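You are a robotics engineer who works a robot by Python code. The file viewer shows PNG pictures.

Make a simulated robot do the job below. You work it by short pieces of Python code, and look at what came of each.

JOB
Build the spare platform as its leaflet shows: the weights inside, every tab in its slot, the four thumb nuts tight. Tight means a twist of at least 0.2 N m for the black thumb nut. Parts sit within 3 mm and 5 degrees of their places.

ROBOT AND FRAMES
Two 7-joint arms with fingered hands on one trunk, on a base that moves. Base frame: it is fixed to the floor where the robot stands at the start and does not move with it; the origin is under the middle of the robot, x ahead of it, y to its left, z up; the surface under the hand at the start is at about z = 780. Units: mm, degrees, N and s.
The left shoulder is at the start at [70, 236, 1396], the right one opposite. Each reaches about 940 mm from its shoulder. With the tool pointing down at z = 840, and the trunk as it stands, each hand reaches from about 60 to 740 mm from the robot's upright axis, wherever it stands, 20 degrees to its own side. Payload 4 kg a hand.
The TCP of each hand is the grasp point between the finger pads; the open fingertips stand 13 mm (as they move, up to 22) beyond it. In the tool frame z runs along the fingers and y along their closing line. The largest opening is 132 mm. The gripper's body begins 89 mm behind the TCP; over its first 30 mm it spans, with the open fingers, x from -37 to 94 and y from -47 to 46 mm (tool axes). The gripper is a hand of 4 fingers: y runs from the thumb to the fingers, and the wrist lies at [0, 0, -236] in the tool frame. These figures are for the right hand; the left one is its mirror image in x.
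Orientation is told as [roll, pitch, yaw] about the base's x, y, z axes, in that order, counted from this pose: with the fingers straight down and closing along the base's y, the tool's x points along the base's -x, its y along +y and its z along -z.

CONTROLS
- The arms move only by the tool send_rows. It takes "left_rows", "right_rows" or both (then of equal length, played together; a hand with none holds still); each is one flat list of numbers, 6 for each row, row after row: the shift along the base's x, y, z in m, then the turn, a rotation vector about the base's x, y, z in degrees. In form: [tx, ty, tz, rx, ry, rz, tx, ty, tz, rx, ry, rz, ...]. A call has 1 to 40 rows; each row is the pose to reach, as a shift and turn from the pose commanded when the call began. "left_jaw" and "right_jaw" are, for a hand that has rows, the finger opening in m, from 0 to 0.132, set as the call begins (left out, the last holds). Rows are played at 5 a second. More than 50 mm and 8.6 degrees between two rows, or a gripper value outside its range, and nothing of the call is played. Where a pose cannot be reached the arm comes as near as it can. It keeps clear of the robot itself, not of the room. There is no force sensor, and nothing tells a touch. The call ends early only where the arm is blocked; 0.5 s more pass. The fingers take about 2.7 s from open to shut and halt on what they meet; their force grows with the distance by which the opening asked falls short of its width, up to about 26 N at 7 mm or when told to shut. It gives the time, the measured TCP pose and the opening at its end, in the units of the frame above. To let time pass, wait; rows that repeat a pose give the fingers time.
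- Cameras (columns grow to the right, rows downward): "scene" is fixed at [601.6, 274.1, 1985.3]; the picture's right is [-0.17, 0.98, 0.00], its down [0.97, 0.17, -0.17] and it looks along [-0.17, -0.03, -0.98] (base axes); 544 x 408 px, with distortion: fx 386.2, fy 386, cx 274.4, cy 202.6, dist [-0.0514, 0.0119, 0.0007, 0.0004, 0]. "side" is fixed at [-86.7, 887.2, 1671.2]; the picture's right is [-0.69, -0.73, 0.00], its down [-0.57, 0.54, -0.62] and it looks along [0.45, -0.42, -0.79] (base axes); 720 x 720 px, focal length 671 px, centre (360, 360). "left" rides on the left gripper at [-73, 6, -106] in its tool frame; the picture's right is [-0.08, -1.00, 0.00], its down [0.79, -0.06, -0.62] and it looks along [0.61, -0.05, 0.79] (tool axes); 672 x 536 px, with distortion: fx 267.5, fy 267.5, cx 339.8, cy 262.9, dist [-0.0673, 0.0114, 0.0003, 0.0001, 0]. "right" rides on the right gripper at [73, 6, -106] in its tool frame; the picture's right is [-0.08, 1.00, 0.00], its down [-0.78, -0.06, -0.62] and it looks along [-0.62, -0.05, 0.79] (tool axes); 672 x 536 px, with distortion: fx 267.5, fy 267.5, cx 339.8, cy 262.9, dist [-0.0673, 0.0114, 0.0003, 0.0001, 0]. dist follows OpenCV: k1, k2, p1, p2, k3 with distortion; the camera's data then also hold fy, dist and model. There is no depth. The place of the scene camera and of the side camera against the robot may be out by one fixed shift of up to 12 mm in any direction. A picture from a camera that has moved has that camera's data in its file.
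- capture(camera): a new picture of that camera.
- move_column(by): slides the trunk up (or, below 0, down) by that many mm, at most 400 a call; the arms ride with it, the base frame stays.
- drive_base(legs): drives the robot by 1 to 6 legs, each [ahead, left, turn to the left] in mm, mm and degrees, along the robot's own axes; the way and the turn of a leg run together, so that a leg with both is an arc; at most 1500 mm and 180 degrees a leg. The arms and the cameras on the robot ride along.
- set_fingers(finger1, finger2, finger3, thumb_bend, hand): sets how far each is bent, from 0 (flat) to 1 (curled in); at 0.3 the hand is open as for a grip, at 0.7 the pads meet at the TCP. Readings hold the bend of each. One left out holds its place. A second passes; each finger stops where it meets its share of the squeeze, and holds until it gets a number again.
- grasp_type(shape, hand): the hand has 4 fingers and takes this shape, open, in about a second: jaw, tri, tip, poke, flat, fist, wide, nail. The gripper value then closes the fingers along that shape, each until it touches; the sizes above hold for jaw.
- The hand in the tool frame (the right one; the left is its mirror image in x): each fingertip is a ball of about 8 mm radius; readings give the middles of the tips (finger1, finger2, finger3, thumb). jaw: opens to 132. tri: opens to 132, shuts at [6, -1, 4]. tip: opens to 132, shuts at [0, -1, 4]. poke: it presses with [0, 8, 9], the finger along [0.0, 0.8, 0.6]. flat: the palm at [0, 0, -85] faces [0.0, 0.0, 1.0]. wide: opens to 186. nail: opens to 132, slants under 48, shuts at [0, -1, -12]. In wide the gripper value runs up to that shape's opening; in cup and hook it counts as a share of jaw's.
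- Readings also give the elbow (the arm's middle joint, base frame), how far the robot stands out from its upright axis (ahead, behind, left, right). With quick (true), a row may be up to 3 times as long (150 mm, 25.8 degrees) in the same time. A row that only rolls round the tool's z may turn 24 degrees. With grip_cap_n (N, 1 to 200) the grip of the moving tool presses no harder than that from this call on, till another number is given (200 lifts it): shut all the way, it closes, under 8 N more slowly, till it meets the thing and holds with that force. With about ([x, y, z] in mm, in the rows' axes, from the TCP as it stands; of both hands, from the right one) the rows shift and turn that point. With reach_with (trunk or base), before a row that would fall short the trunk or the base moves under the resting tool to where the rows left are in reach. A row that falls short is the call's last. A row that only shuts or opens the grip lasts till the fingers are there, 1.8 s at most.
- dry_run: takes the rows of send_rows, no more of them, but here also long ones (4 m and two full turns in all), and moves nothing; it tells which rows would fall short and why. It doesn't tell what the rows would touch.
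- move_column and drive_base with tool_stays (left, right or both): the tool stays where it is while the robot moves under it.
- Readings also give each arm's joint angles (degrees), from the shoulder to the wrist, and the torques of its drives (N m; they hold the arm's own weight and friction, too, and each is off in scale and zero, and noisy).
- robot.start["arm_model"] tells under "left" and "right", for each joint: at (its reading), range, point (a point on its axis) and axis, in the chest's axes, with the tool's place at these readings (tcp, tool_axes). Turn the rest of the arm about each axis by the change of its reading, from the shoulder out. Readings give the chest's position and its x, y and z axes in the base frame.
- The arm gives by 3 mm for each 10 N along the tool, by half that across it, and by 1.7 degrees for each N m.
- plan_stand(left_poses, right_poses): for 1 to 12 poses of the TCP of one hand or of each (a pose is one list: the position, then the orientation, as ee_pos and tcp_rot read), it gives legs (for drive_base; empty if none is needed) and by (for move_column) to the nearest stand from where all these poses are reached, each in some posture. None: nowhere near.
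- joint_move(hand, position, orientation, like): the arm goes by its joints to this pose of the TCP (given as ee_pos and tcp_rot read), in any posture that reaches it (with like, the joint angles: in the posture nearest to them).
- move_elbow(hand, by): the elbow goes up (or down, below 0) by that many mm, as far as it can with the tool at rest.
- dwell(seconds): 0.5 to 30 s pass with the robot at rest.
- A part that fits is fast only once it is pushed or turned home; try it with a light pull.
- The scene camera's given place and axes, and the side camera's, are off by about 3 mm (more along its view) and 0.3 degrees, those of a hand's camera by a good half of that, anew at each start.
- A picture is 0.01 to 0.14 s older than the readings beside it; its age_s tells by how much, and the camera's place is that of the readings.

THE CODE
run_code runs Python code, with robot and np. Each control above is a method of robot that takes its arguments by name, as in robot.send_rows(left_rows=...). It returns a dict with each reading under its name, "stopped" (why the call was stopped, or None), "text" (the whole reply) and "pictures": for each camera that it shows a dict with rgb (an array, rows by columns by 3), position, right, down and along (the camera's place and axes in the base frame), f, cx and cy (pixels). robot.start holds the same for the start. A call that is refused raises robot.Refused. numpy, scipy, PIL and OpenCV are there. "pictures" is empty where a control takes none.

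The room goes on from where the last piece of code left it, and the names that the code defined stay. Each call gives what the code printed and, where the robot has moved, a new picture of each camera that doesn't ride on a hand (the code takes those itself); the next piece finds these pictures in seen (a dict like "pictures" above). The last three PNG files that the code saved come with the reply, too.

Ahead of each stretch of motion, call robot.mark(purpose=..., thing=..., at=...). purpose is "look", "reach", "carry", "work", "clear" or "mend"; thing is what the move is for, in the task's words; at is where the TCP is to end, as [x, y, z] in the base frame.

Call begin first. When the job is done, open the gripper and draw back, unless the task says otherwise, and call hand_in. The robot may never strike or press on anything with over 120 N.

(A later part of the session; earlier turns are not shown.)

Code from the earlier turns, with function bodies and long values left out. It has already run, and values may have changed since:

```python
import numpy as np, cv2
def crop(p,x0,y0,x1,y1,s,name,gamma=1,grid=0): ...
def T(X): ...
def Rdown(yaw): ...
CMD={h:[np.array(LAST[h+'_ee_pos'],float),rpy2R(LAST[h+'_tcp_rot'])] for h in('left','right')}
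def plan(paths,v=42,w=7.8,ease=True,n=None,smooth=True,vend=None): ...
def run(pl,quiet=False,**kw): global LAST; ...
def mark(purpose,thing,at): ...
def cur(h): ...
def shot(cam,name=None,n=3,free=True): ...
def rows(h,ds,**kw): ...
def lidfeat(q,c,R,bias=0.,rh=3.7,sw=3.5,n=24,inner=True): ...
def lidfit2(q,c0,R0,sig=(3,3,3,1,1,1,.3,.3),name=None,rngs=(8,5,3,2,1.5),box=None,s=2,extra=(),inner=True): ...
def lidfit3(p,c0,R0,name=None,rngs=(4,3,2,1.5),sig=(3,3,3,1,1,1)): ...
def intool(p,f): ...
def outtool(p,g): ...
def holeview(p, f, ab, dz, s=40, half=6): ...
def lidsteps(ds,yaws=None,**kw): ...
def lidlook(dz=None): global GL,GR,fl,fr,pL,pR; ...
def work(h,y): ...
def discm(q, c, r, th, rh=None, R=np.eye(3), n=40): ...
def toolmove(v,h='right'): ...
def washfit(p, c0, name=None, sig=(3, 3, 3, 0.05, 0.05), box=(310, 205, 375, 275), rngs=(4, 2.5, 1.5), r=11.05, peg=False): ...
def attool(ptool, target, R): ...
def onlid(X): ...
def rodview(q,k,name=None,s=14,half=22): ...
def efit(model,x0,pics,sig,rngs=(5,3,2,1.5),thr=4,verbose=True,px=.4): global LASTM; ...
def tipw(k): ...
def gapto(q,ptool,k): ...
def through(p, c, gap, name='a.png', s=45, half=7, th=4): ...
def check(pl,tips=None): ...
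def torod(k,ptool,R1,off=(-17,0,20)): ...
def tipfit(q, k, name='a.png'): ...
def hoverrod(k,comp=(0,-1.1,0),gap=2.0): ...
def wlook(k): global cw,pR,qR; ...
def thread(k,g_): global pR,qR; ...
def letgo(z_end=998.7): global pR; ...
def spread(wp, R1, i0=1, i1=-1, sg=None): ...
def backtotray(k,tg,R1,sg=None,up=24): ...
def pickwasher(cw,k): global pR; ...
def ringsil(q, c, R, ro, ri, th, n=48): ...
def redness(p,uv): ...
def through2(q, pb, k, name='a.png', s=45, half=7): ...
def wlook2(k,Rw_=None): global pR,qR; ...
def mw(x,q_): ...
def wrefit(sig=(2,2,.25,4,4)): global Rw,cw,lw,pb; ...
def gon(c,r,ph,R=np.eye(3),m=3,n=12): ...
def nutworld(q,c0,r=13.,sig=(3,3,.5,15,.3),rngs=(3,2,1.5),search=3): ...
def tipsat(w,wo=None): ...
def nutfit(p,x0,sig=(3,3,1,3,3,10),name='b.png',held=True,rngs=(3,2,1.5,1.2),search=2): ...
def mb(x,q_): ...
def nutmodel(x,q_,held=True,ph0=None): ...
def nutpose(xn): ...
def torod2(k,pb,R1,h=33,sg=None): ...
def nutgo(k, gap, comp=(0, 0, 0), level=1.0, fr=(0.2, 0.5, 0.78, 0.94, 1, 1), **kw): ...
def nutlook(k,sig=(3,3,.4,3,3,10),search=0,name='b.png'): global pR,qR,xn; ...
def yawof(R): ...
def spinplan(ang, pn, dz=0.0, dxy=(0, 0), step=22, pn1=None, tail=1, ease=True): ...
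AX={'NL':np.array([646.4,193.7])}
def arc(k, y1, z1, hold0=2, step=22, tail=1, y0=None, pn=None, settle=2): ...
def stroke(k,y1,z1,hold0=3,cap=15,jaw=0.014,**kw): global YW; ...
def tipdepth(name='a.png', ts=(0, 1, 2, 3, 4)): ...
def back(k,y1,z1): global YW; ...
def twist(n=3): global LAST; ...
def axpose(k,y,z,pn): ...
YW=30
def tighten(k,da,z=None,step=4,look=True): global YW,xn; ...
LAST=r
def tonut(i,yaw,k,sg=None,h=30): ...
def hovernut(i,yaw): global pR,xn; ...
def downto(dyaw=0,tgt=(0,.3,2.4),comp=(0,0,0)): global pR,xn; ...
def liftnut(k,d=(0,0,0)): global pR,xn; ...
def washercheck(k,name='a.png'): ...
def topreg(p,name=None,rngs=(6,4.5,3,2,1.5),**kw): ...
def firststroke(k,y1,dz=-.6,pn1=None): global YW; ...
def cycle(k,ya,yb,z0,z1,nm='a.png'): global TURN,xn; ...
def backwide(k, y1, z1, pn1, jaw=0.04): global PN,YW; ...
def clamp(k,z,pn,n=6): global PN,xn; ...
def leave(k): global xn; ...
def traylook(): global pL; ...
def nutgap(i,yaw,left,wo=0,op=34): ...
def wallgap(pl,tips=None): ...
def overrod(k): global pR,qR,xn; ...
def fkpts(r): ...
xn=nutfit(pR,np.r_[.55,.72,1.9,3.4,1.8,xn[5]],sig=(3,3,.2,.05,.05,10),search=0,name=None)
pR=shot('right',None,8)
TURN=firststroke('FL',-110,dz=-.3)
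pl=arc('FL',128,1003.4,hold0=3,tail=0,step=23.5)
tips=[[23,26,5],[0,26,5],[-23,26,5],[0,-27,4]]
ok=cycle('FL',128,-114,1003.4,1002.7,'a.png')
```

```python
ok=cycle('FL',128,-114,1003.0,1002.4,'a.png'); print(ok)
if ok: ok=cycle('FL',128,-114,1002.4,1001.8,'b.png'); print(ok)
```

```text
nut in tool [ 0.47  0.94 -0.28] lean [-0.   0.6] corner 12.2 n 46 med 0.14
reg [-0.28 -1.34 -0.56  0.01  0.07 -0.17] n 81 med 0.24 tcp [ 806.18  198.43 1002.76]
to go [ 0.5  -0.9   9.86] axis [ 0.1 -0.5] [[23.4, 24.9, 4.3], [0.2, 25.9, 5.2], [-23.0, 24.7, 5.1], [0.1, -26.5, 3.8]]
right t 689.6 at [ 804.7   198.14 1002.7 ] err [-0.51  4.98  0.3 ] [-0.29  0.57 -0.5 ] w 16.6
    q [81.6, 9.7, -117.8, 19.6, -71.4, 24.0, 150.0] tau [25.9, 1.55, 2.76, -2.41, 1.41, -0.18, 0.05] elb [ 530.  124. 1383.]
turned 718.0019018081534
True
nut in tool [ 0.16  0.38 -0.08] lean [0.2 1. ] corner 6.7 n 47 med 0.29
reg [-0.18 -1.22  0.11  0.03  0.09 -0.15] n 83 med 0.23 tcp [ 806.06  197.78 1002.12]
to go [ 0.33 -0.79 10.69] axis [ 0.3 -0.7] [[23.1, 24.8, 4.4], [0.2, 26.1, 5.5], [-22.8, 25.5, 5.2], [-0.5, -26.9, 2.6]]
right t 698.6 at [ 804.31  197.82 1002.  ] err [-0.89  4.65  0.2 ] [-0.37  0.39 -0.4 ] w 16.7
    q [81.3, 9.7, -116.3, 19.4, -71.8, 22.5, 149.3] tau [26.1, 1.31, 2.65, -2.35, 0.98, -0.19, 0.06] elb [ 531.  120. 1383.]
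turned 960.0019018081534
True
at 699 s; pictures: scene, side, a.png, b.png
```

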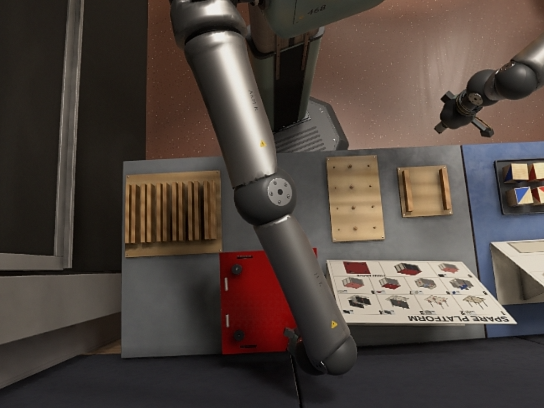

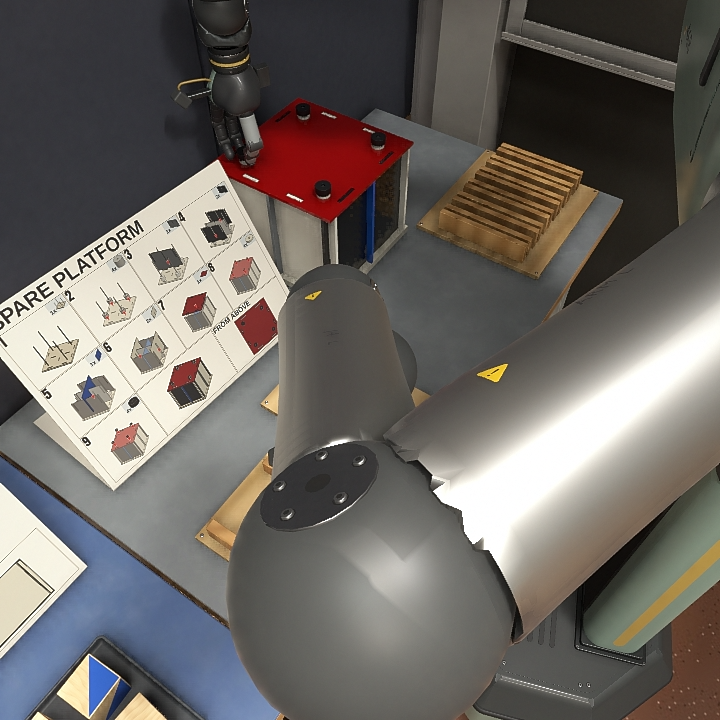

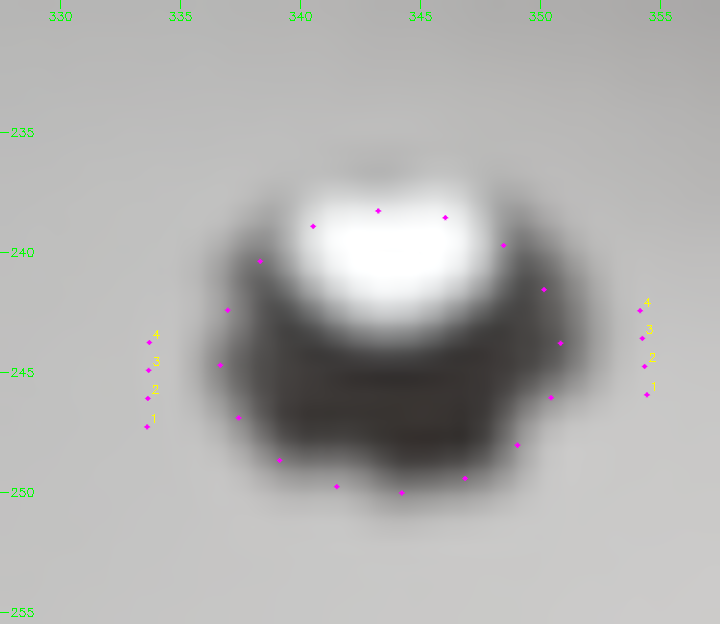

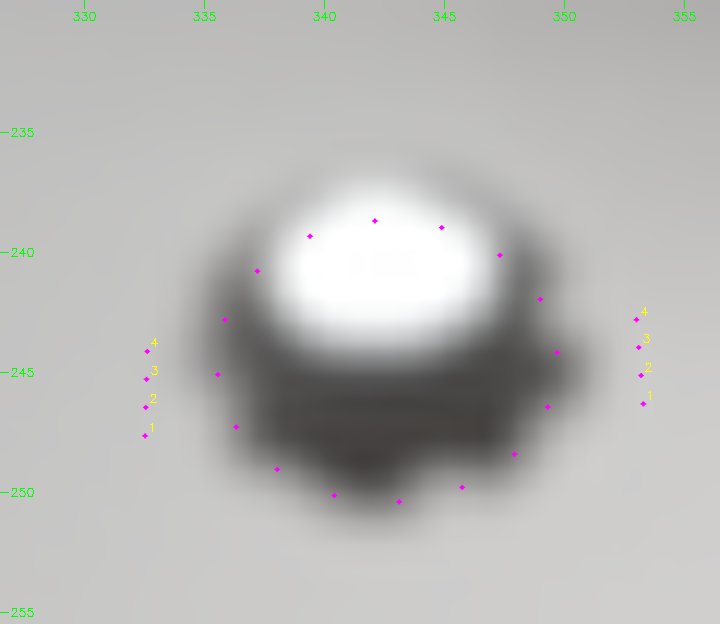

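```python
ok=cycle('FL',128,-114,1001.8,1001.2,'a.png'); print(ok)
if ok: ok=cycle('FL',128,-114,1001.2,1000.6,'b.png'); print(ok)
```

```text
nut in tool [-1.32  0.55  0.84] lean [-0.1  1.1] corner 12.2 n 48 med 0.24
reg [-0.12 -1.15 -0.68  0.02  0.12 -0.13] n 87 med 0.28 tcp [ 807.19  196.61 1002.24]
to go [ 0.28 -0.67 11.49] axis [ 0.2 -0.8] [[22.7, 25.6, 4.9], [0.1, 26.0, 4.5], [-22.3, 25.0, 5.1], [-0.3, -26.9, 3.7]]
right t 707.8 at [ 804.85  197.91 1002.6 ] err [-0.36  4.74  1.4 ] [-0.24  0.44 -0.8 ] w 17.4
    q [80.8, 8.6, -117.2, 16.9, -71.9, 24.1, 148.8] tau [23.8, 3.81, 1.9, -2.43, 0.49, -0.42, 0.05] elb [ 530.  128. 1383.]
turned 1202.0019018081534
True
nut in tool [-0.83  0.28  0.34] lean [0.1 0.8] corner 12.8 n 45 med 0.24
reg [-0.04 -0.93 -0.58  0.    0.15 -0.17] n 95 med 0.24 tcp [ 806.68  196.9  1001.05]
to go [ 0.29 -0.77 12.18] axis [ 0.1 -0.6] [[23.3, 25.0, 5.0], [0.3, 26.2, 4.7], [-23.3, 24.5, 5.2], [0.6, -28.4, 2.9]]
right t 717.0 at [ 805.57  197.95 1001.1 ] err [0.37 4.78 0.5 ] [-0.24  0.44 -0.5 ] w 16.8
    q [80.7, 8.3, -118.6, 16.7, -71.4, 25.4, 149.1] tau [25.81, 1.92, 2.03, -2.91, 1.67, -0.15, 0.02] elb [ 531.  128. 1378.]
turned 1444.0019018081534
True
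at 717 s; pictures: scene, side, a.png, b.png
```

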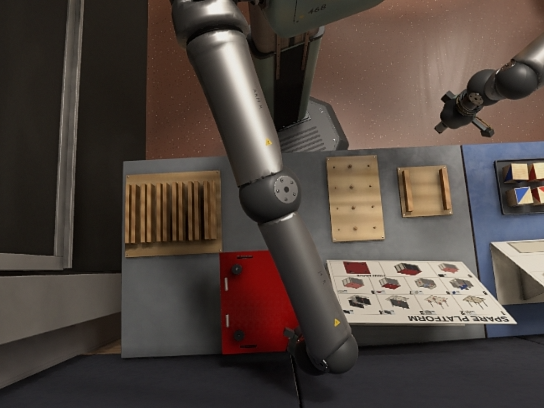

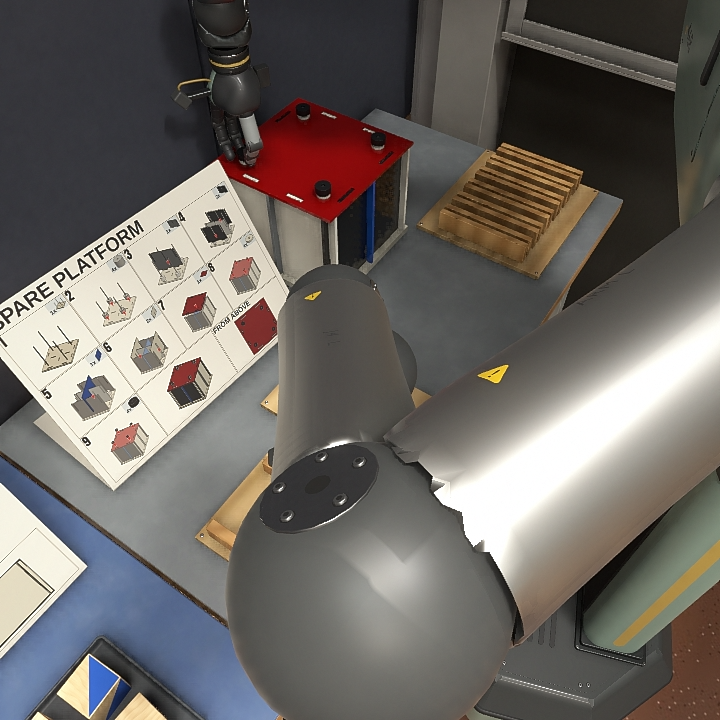

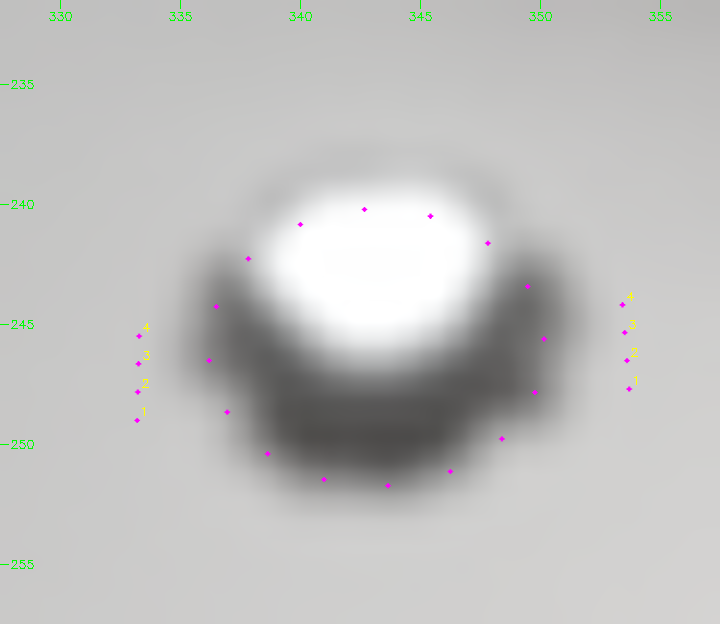

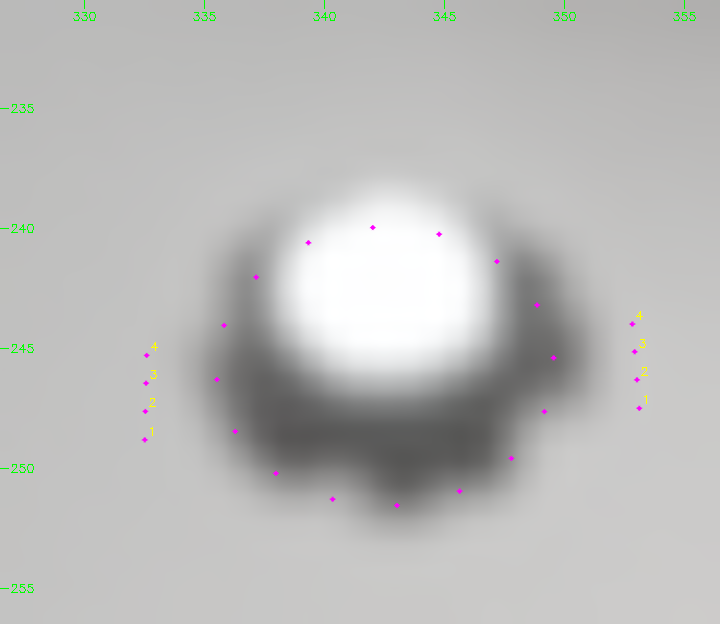

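```python
tips=[[23,29,5],[0,29,5],[-23,29,5],[0,-30,4]]
pl=arc('FL',116,1001.0,hold0=3,tail=0,step=23.5); check(pl,tips); print(wallgap(pl,tips))
r=backwide('FL',116,1001.0,(7.0,.6,4.4))
xn=np.r_[6.5,.6,1,0,0,xn[5]]; g_=nutlook('FL',search=2,sig=(3,3,.8,.5,.5,10)); tipdepth('a.png',ts=(0,1,2,3))
```

```text
14 every row is in reach leaflet 20 box/rods [17, 17, 17, 18, 15, 10, 9, 12, 11, 9, 10, 15, 17, 18]
[25, 25, 25, 26, 26, 25, 32, 41, 41, 40, 30, 23, 24, 28]
right t 722.1 at [ 803.82  203.78 1000.  ] err [-0.05  3.82 -1.  ] [ 0.14  0.4  -0.1 ] w 40.4
    q [87.1, 13.6, -130.5, 36.1, -60.2, 30.4, -64.4] tau [24.73, 2.36, 3.94, -2.8, -0.15, 0.06, 0.02] elb [ 544.   94. 1414.]
nut in tool [6.16 0.31 0.92] lean [0.3 0.3] corner 29.4 n 40 med 0.29
reg [-1.32 -1.45  0.03  0.01 -0.   -0.1 ] n 72 med 0.31 tcp [ 803.04  203.05 1001.1 ]
to go [ 0.81 -0.93 12.75] axis [0.  0.1] [[22.7, 27.5, 4.7], [-0.2, 28.0, 5.3], [-23.0, 28.5, 4.8], [-0.1, -28.8, 2.8]]
at 722 s; pictures: scene, side, b.png, a.png
```

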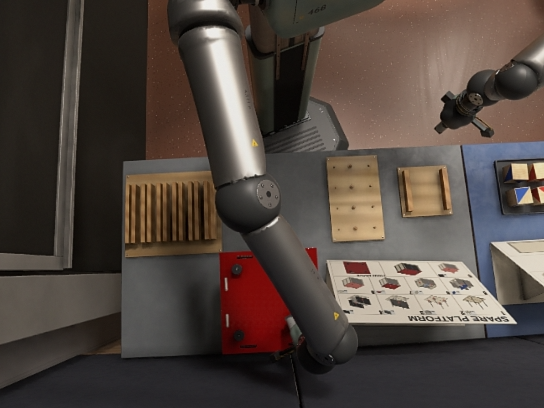

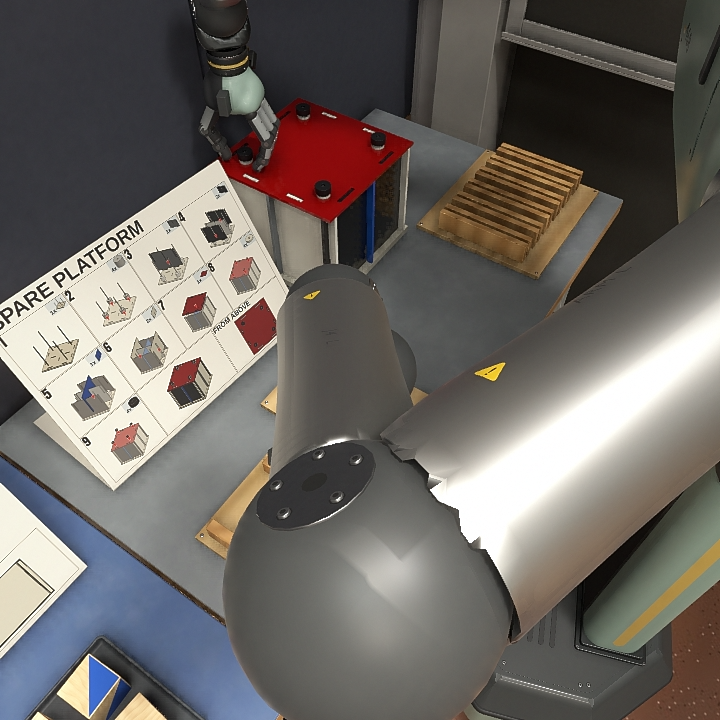

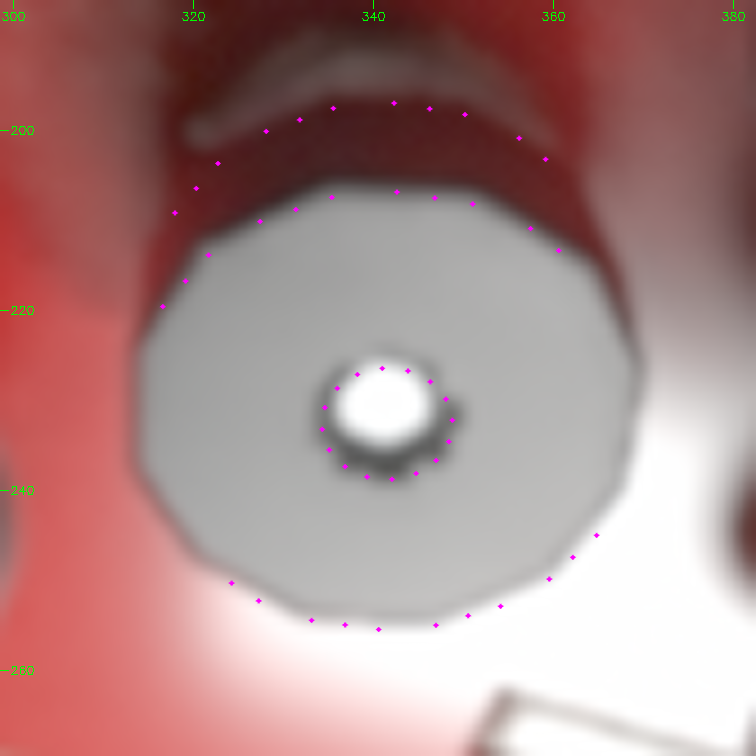

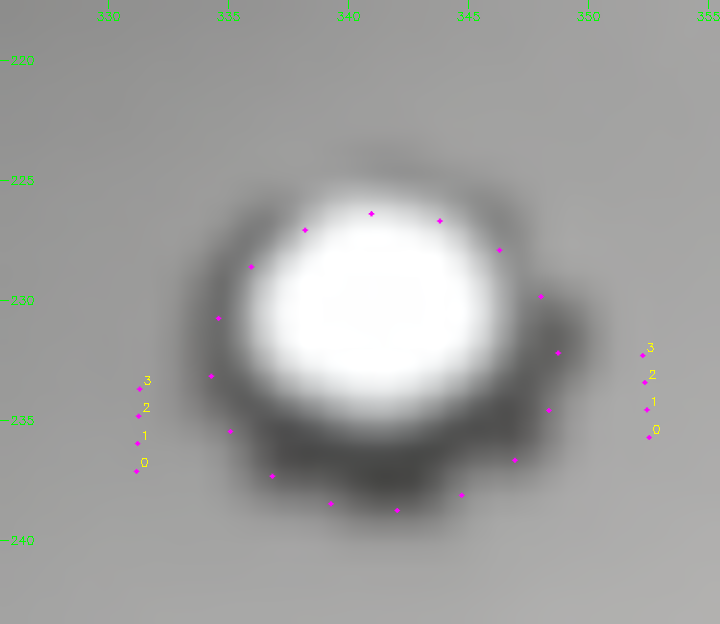

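```python
xn[5]=16.
clamp('FL',1000.6,(7.1,.8,4.4),n=7)
r=tighten('FL',108,z=1000.4,step=8.2); print(LAST['right_joint torques'])
```

```text
right t 724.8 at [ 805.06  204.73 1001.2 ] err [1.06 4.59 0.6 ] [ 0.14  0.4  -0.2 ] w 14.6
    q [87.0, 13.6, -130.6, 36.0, -60.1, 30.4, -64.4] tau [24.26, 1.49, 2.97, -2.81, -1.05, 0.38, 0.07] elb [ 540.   93. 1411.]
nut in tool [5.83 0.88 0.79] lean [0.2 0.7] corner 22.7 n 40 med 0.27
reg [-2.16 -1.84 -0.41  0.03 -0.02 -0.12] n 63 med 0.36 tcp [ 803.6   203.37 1000.91]
to go [ 0.89 -1.19 12.8 ] axis [ 0.2 -0.4] [[22.5, 10.7, 3.4], [0.7, 17.1, 4.9], [-22.7, -2.2, 0.5], [0.2, -17.6, 2.6]]
nut phase in the room 3.3
right t 728.3 at [ 814.11  195.8  1000.  ] err [ 0.57  2.2  -0.4 ] [-0.01  0.1  -0.3 ] w 13.7
    q [81.3, 7.3, -128.5, 17.1, -66.6, 34.0, 31.9] tau [24.43, 1.16, 2.63, -2.87, 0.75, 0.15, 0.13] elb [ 527.  131. 1380.]
nut in tool [6.39 1.51 0.59] lean [0.1 0.2] corner 20.9 n 43 med 0.24
reg [-0.94 -0.57 -0.13  0.05  0.08 -0.  ] n 73 med 0.16 tcp [ 812.63  196.33 1000.22]
to go [ 0.26 -0.5  13.25] axis [-0.4 -0.1] [[23.8, 9.4, 5.1], [0.7, 17.1, 4.9], [-22.3, -4.7, -1.0], [0.0, -15.8, 2.3]]
nut phase in the room 17.1
[24.43, 1.16, 2.63, -2.87, 0.75, 0.15, 0.13]
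at 728 s; pictures: scene, side, a.png, b.png
```

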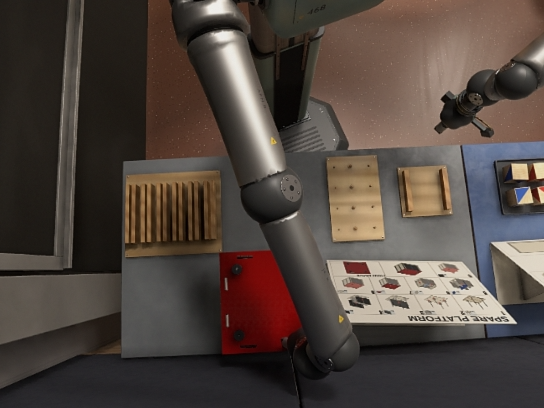

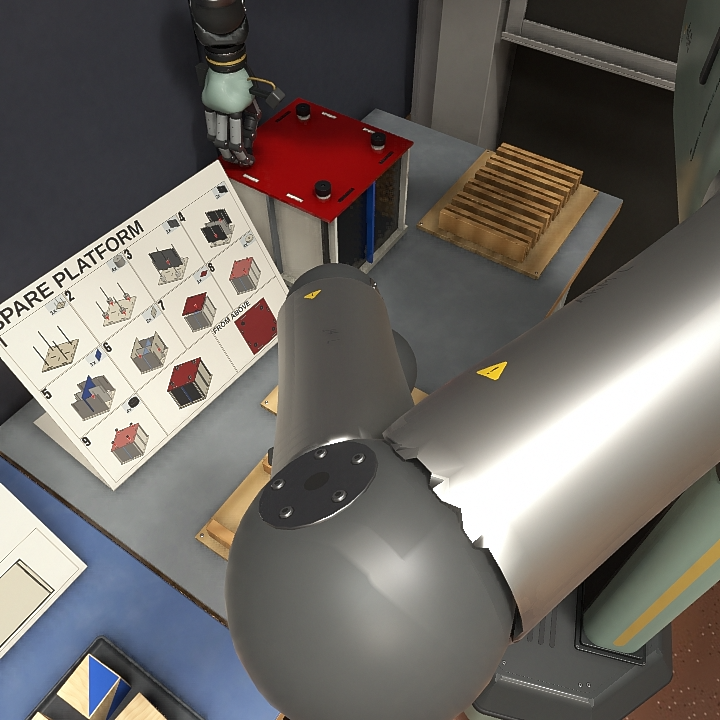

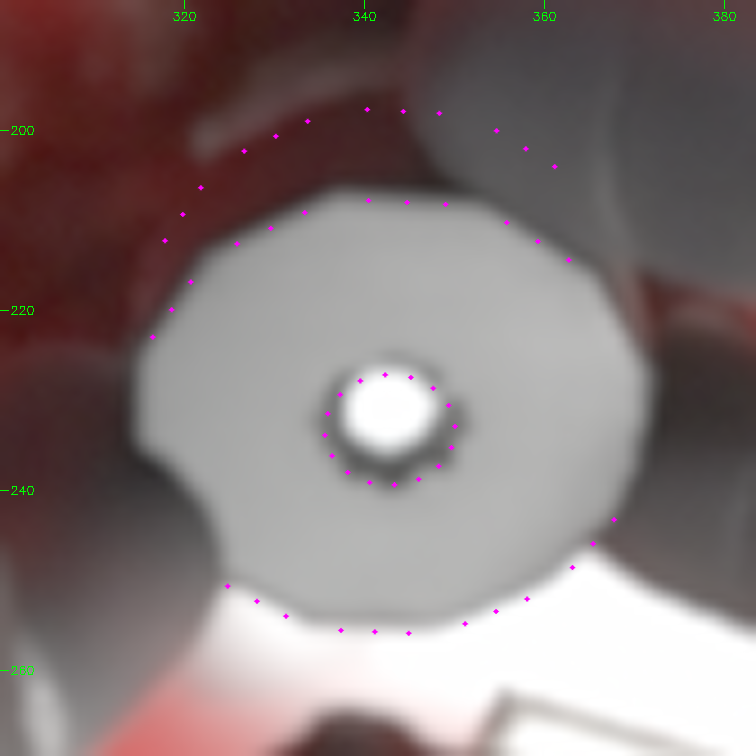

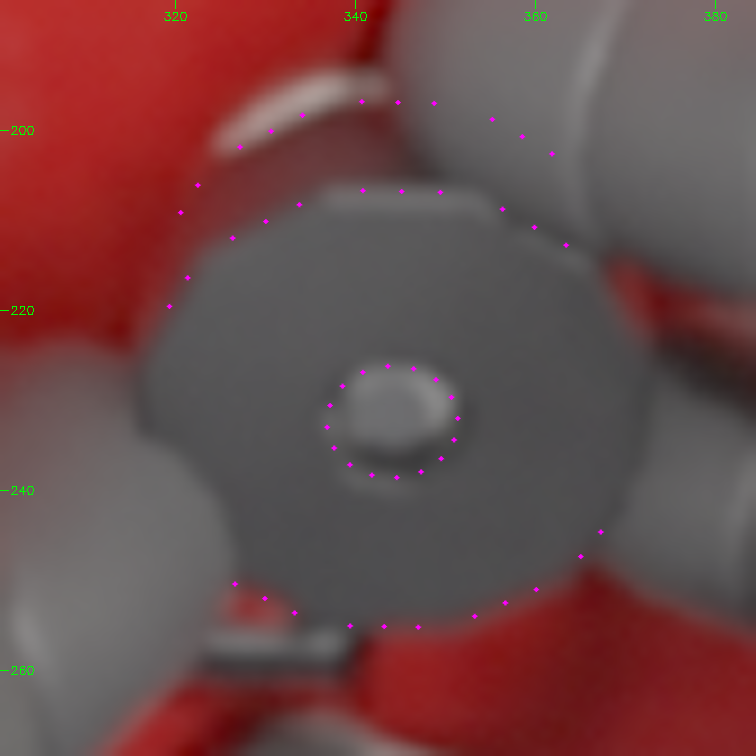

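```python
r=tighten('FL',44,step=7); tw=twist(2); print(tw, YW)
```

```text
right t 730.3 at [ 811.14  191.76 1001.2 ] err [-0.53  3.18  0.8 ] [ 0.1 -0.2  0.5] w 13.3
    q [81.5, 9.8, -120.9, 19.5, -69.0, 26.8, 72.3] tau [25.96, 0.85, 3.24, -2.23, 1.05, 0.11, 0.34] elb [ 534.  118. 1383.]
nut in tool [6.48 1.22 0.47] lean [ 0.1 -0.3] corner 14.3 n 40 med 0.25
reg [-0.79 -0.17 -0.34 -0.05 -0.01 -0.2 ] n 92 med 0.2 tcp [ 810.36  192.05 1000.32]
to go [ 0.36 -0.32 13.06] axis [ 0.4 -0.2] [[23.8, 9.4, 5.1], [0.7, 17.1, 4.9], [-22.3, -4.7, -1.0], [0.0, -15.8, 2.3]]
nut phase in the room 9.7
tau5-7 [1.11 0.21 0.33] [0.34 0.34 0.3 ]
0.32666666666666666 -36
at 731 s; pictures: scene, side, b.png
```

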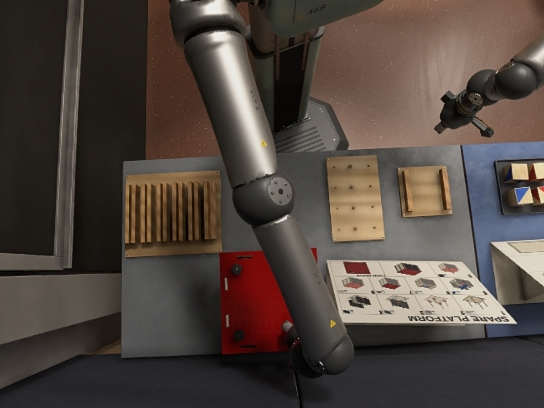

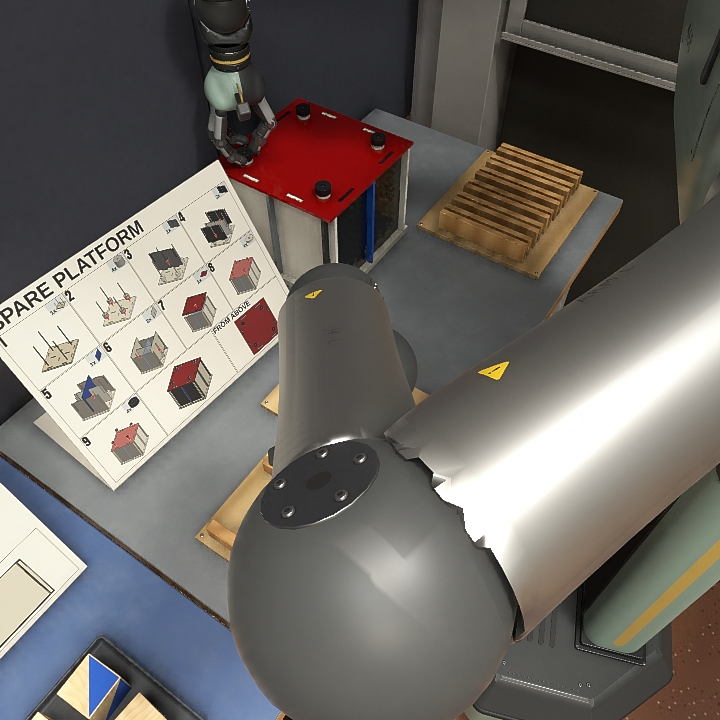

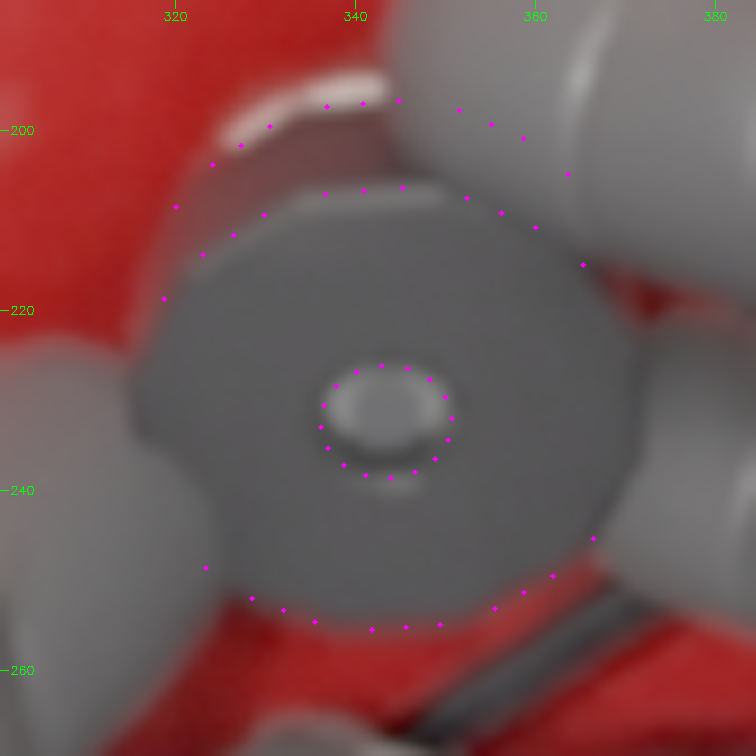

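```python
c=cur('right'); R0=CMD['right'][1]
wp=[(c+[0,0,22],None),(c+[-25,2,62],None),((660,200,1080),None),((470,270,1060),Rdown(-34))]
pl=plan({'right':spread(wp,Rdown(-34),1,-1,None)})
X,Rm=pl['right']; X0=CMD['right'][0]
X=np.vstack([[X0]*3,[X0+[0,0,4]],X]); Rm=np.concatenate([[R0]*4,Rm]); pl={'right':(X,Rm)}
print(np.round([T(x) for x in X],0)); tips=[[23,29,5],[0,29,5],[-23,29,5],[0,-30,4]]; check(pl,tips); print(wallgap(pl,tips))
```

```text
[[ 812.  189. 1000.]
 [ 812.  189. 1000.]
 [ 812.  189. 1000.]
 [ 812.  189. 1004.]
 [ 812.  189. 1016.]
 [ 804.  189. 1045.]
 [ 773.  191. 1067.]
 [ 734.  192. 1075.]
 [ 694.  195. 1079.]
 [ 655.  201. 1080.]
 [ 616.  211. 1079.]
 [ 578.  223. 1077.]
 [ 541.  236. 1074.]
 [ 505.  252. 1068.]
 [ 481.  264. 1063.]
 [ 470.  270. 1060.]]
16 every row is in reach leaflet 40 box/rods [11, 11, 11, 14, 18, 34, 51, 68, 74, 68, 67, 76, 81, 94, 108, 116]
[26, 26, 26, 26, 26, 33, 65, 104, 144, 183, 222, 260, 297, 334, 357, 368]
at 731 s; pictures: scene, side
```

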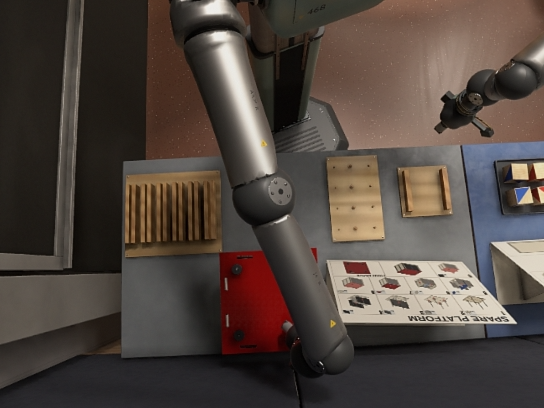

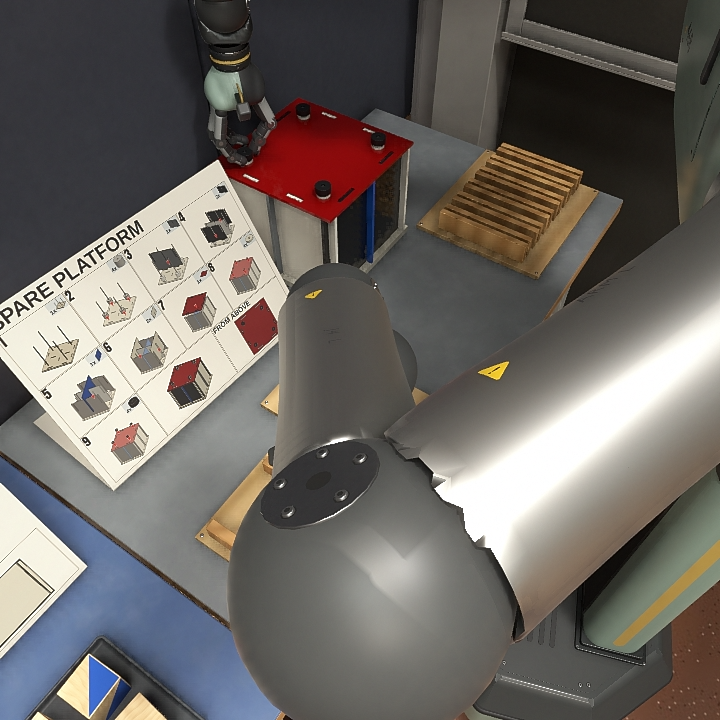

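```python
mark('clear','black thumb nut',np.array([470,270,1060.]))
r=run(pl,right_jaw=0.044)
pR=shot('right',None,8); crop(pR,0,0,672,536,2,'a.png',.6,40)
pS=shot('scene',None,8); crop(pS,200,230,340,370,7,'b.png',.6,20)
pD=shot('side',None,8); crop(pD,200,80,440,310,5,'c.png',.6,20)
```

```text
right t 736.1 at [ 467.72  272.14 1060.2 ] err [-2.28  2.14  0.2 ] [-0.11 -0.17 -0.5 ] w 44.8
    q [94.3, 27.7, -109.7, 121.2, -73.0, -6.2, 146.2] tau [17.58, 2.42, 6.83, 1.94, 0.13, 0.11, -0.02] elb [ 545.   18. 1462.]
at 736 s; pictures: scene, side, a.png, b.png, c.png
```

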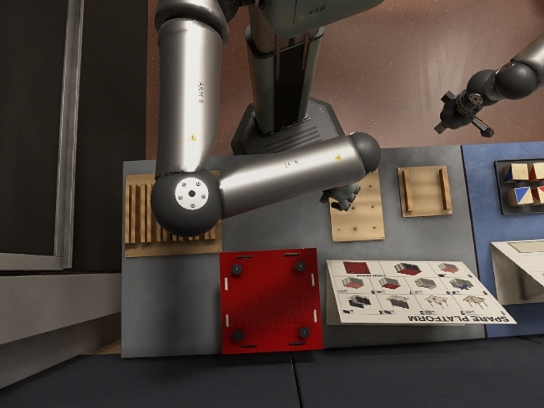

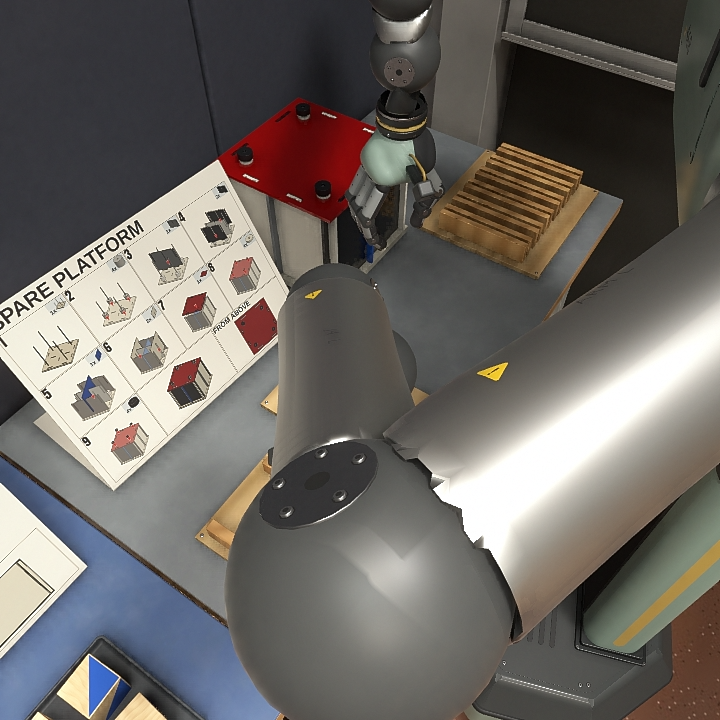

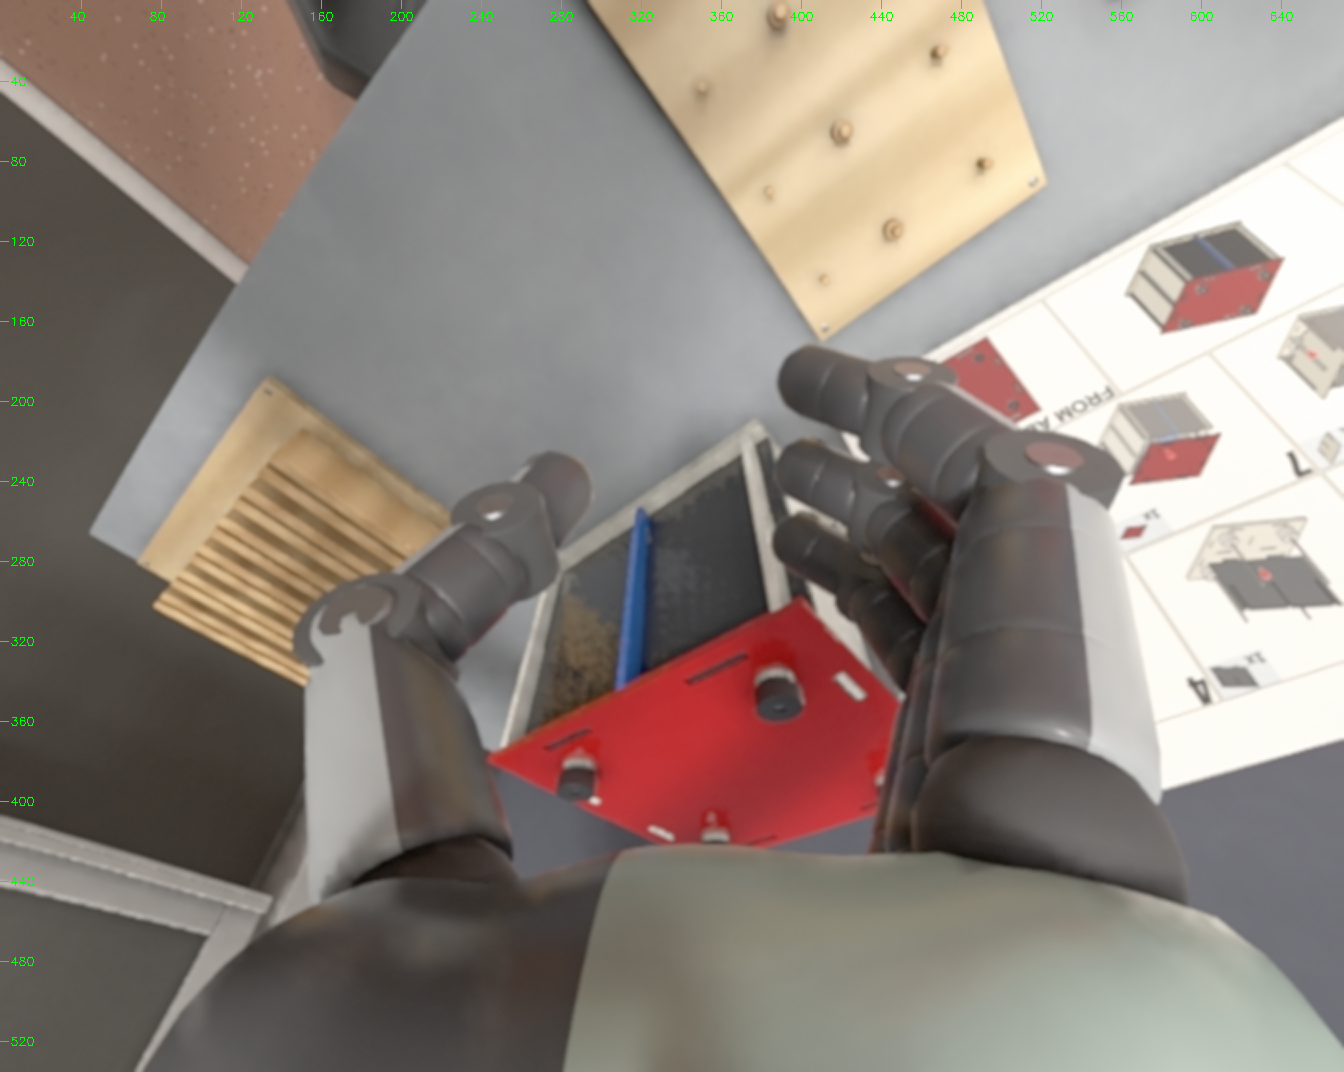

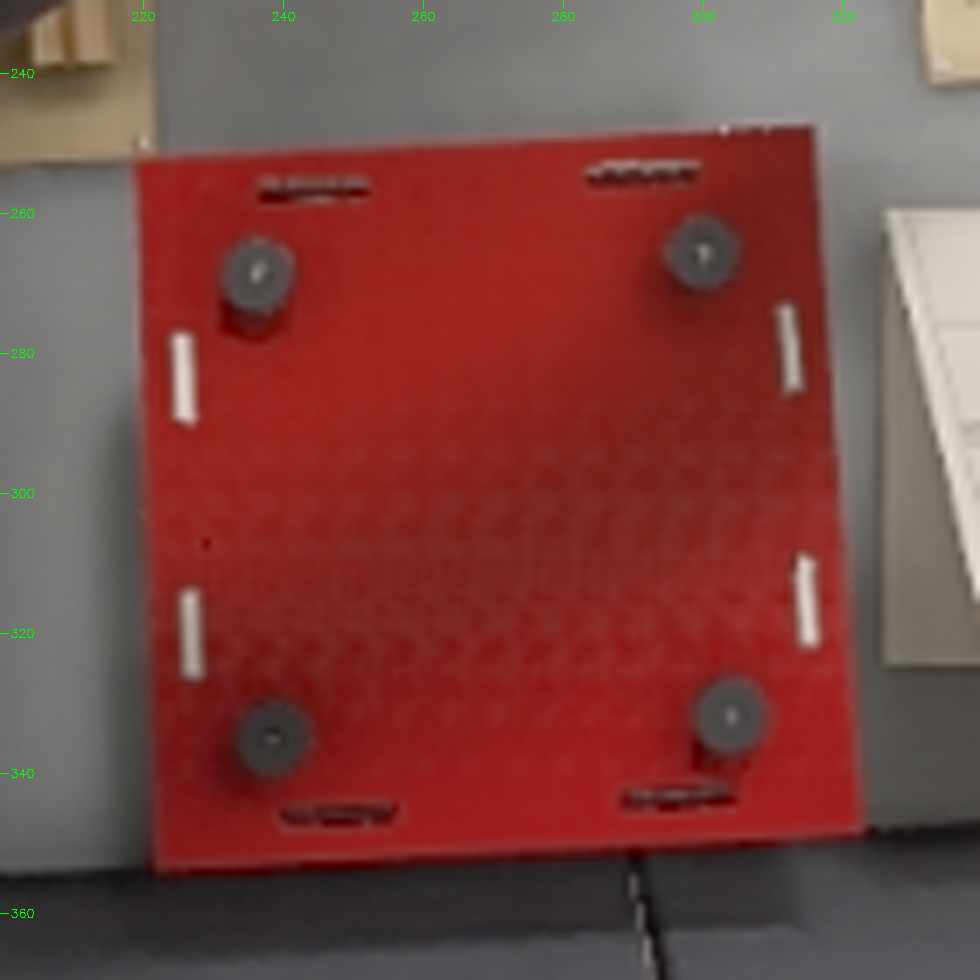

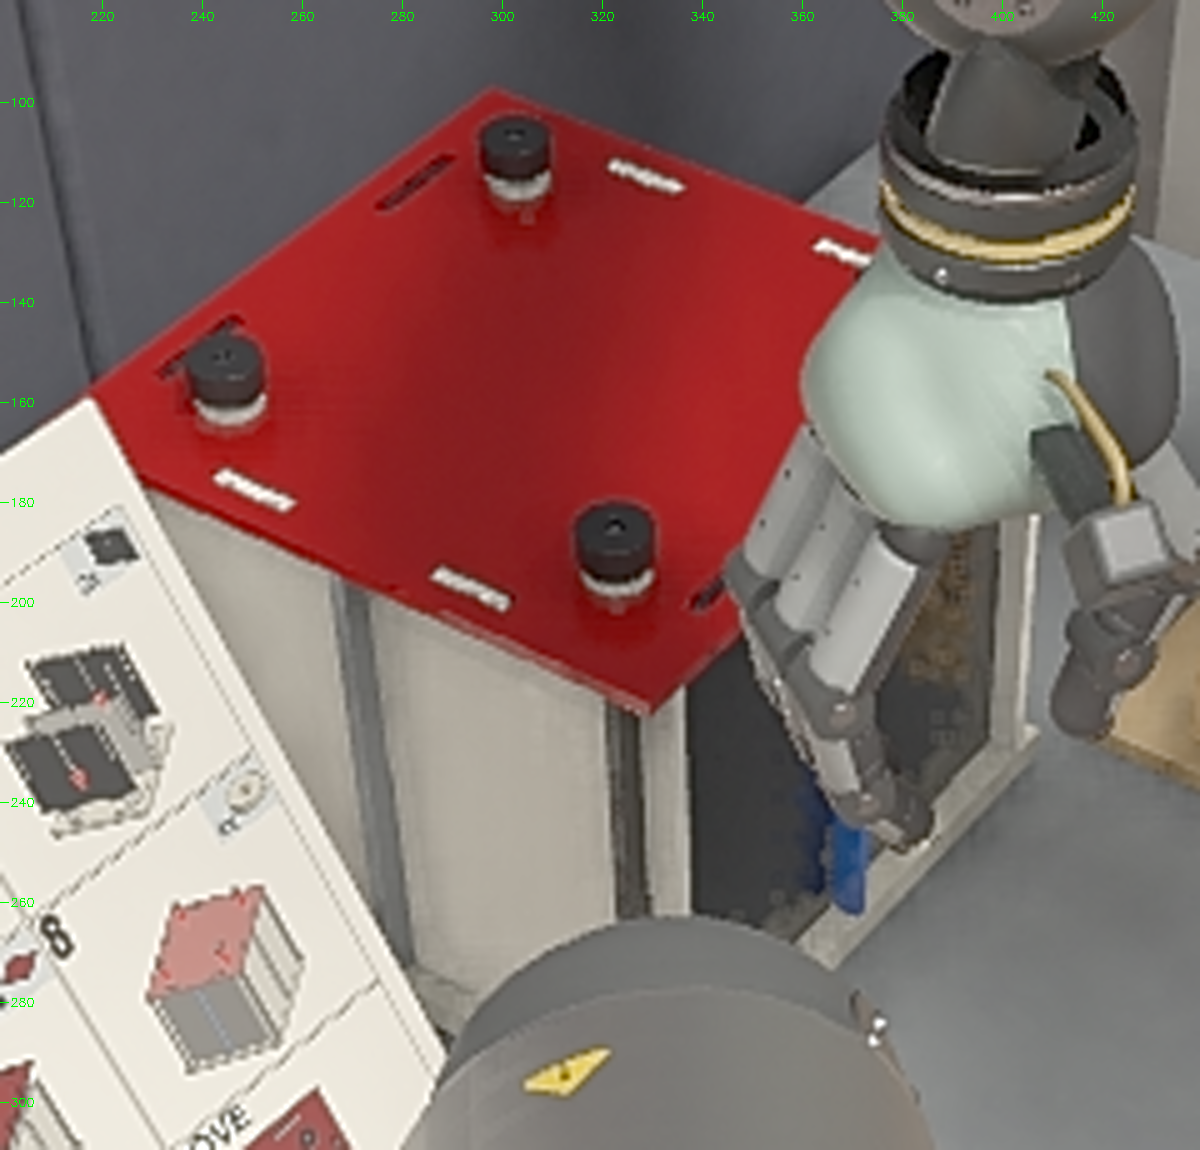

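```python
from PIL import Image
a=robot.start['pictures']['scene']['rgb']; b=pS['rgb']
Image.fromarray(np.vstack([a,b]).astype(np.uint8)).resize((1088,1632),Image.LANCZOS).save('a.png')
print(LAST['left_gripper_width'],LAST['right_gripper_width'],LAST['left_shape'],T(np.array(LAST['left_ee_pos'])),T(np.array(LAST['right_ee_pos'])))
```

```text
46.2 44.8 fingers [293.56 601.51 984.7 ] [ 467.72  272.14 1060.2 ]
at 736 s; pictures: a.png
```

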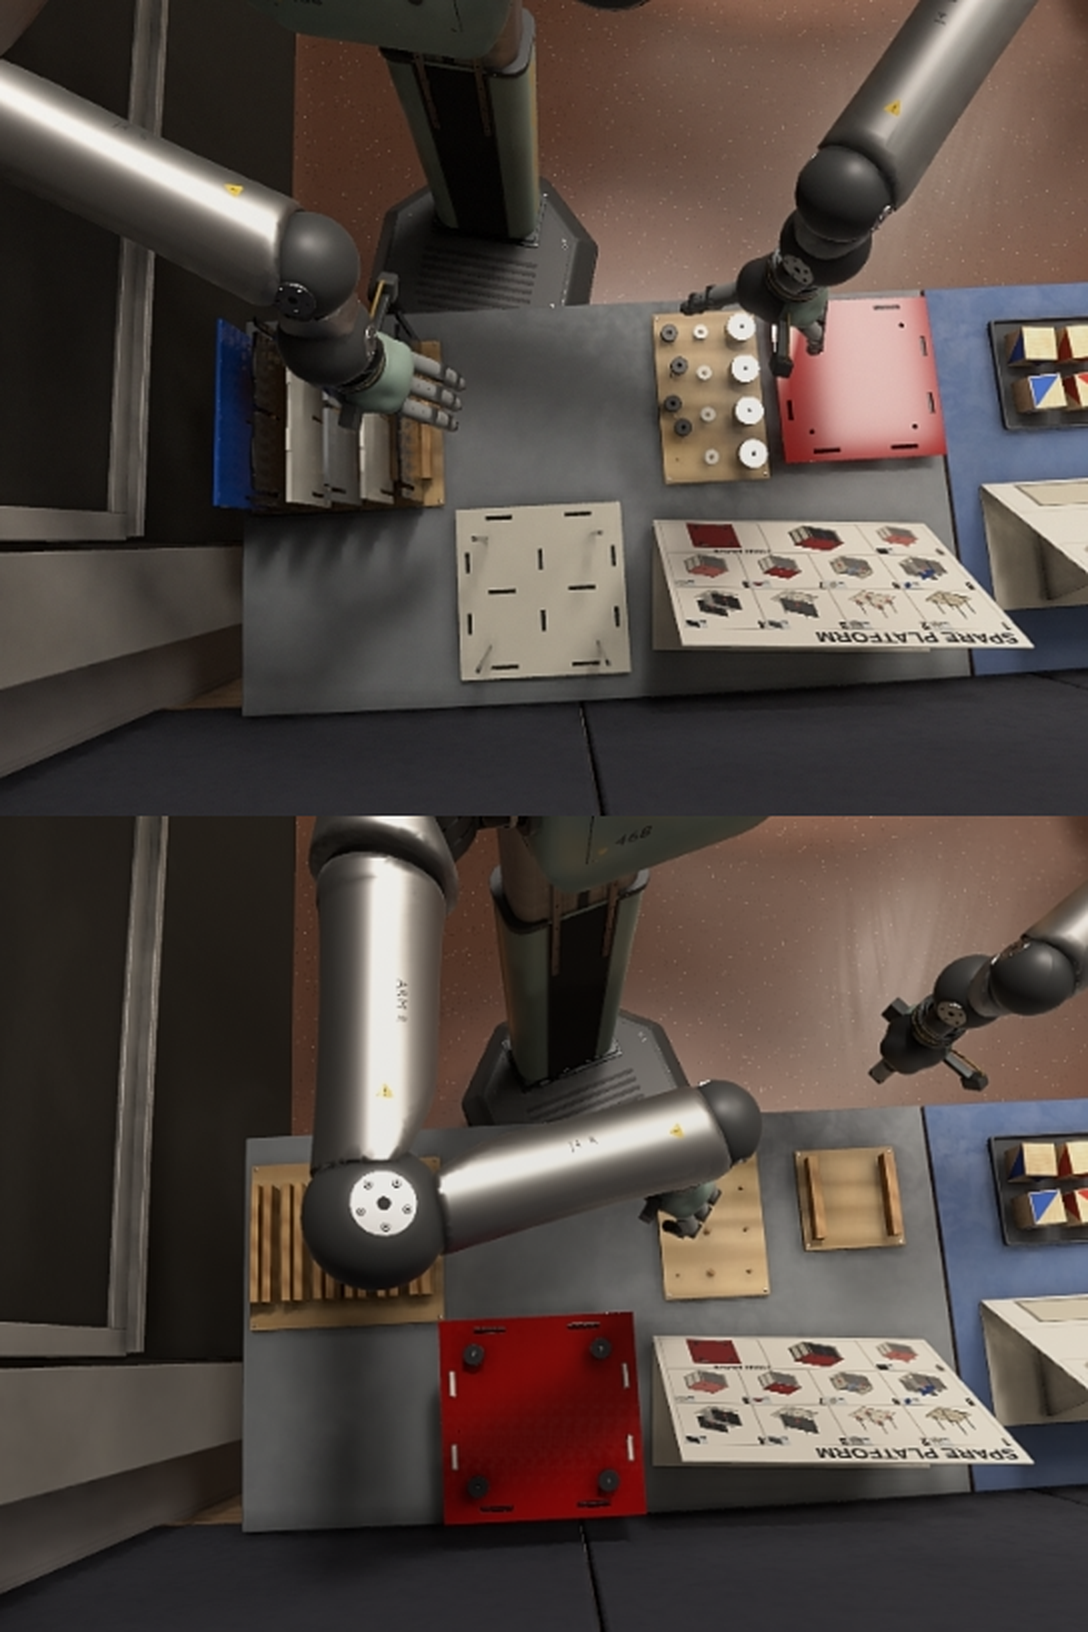

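Request:
hand_in()

```text
Handed in.
```

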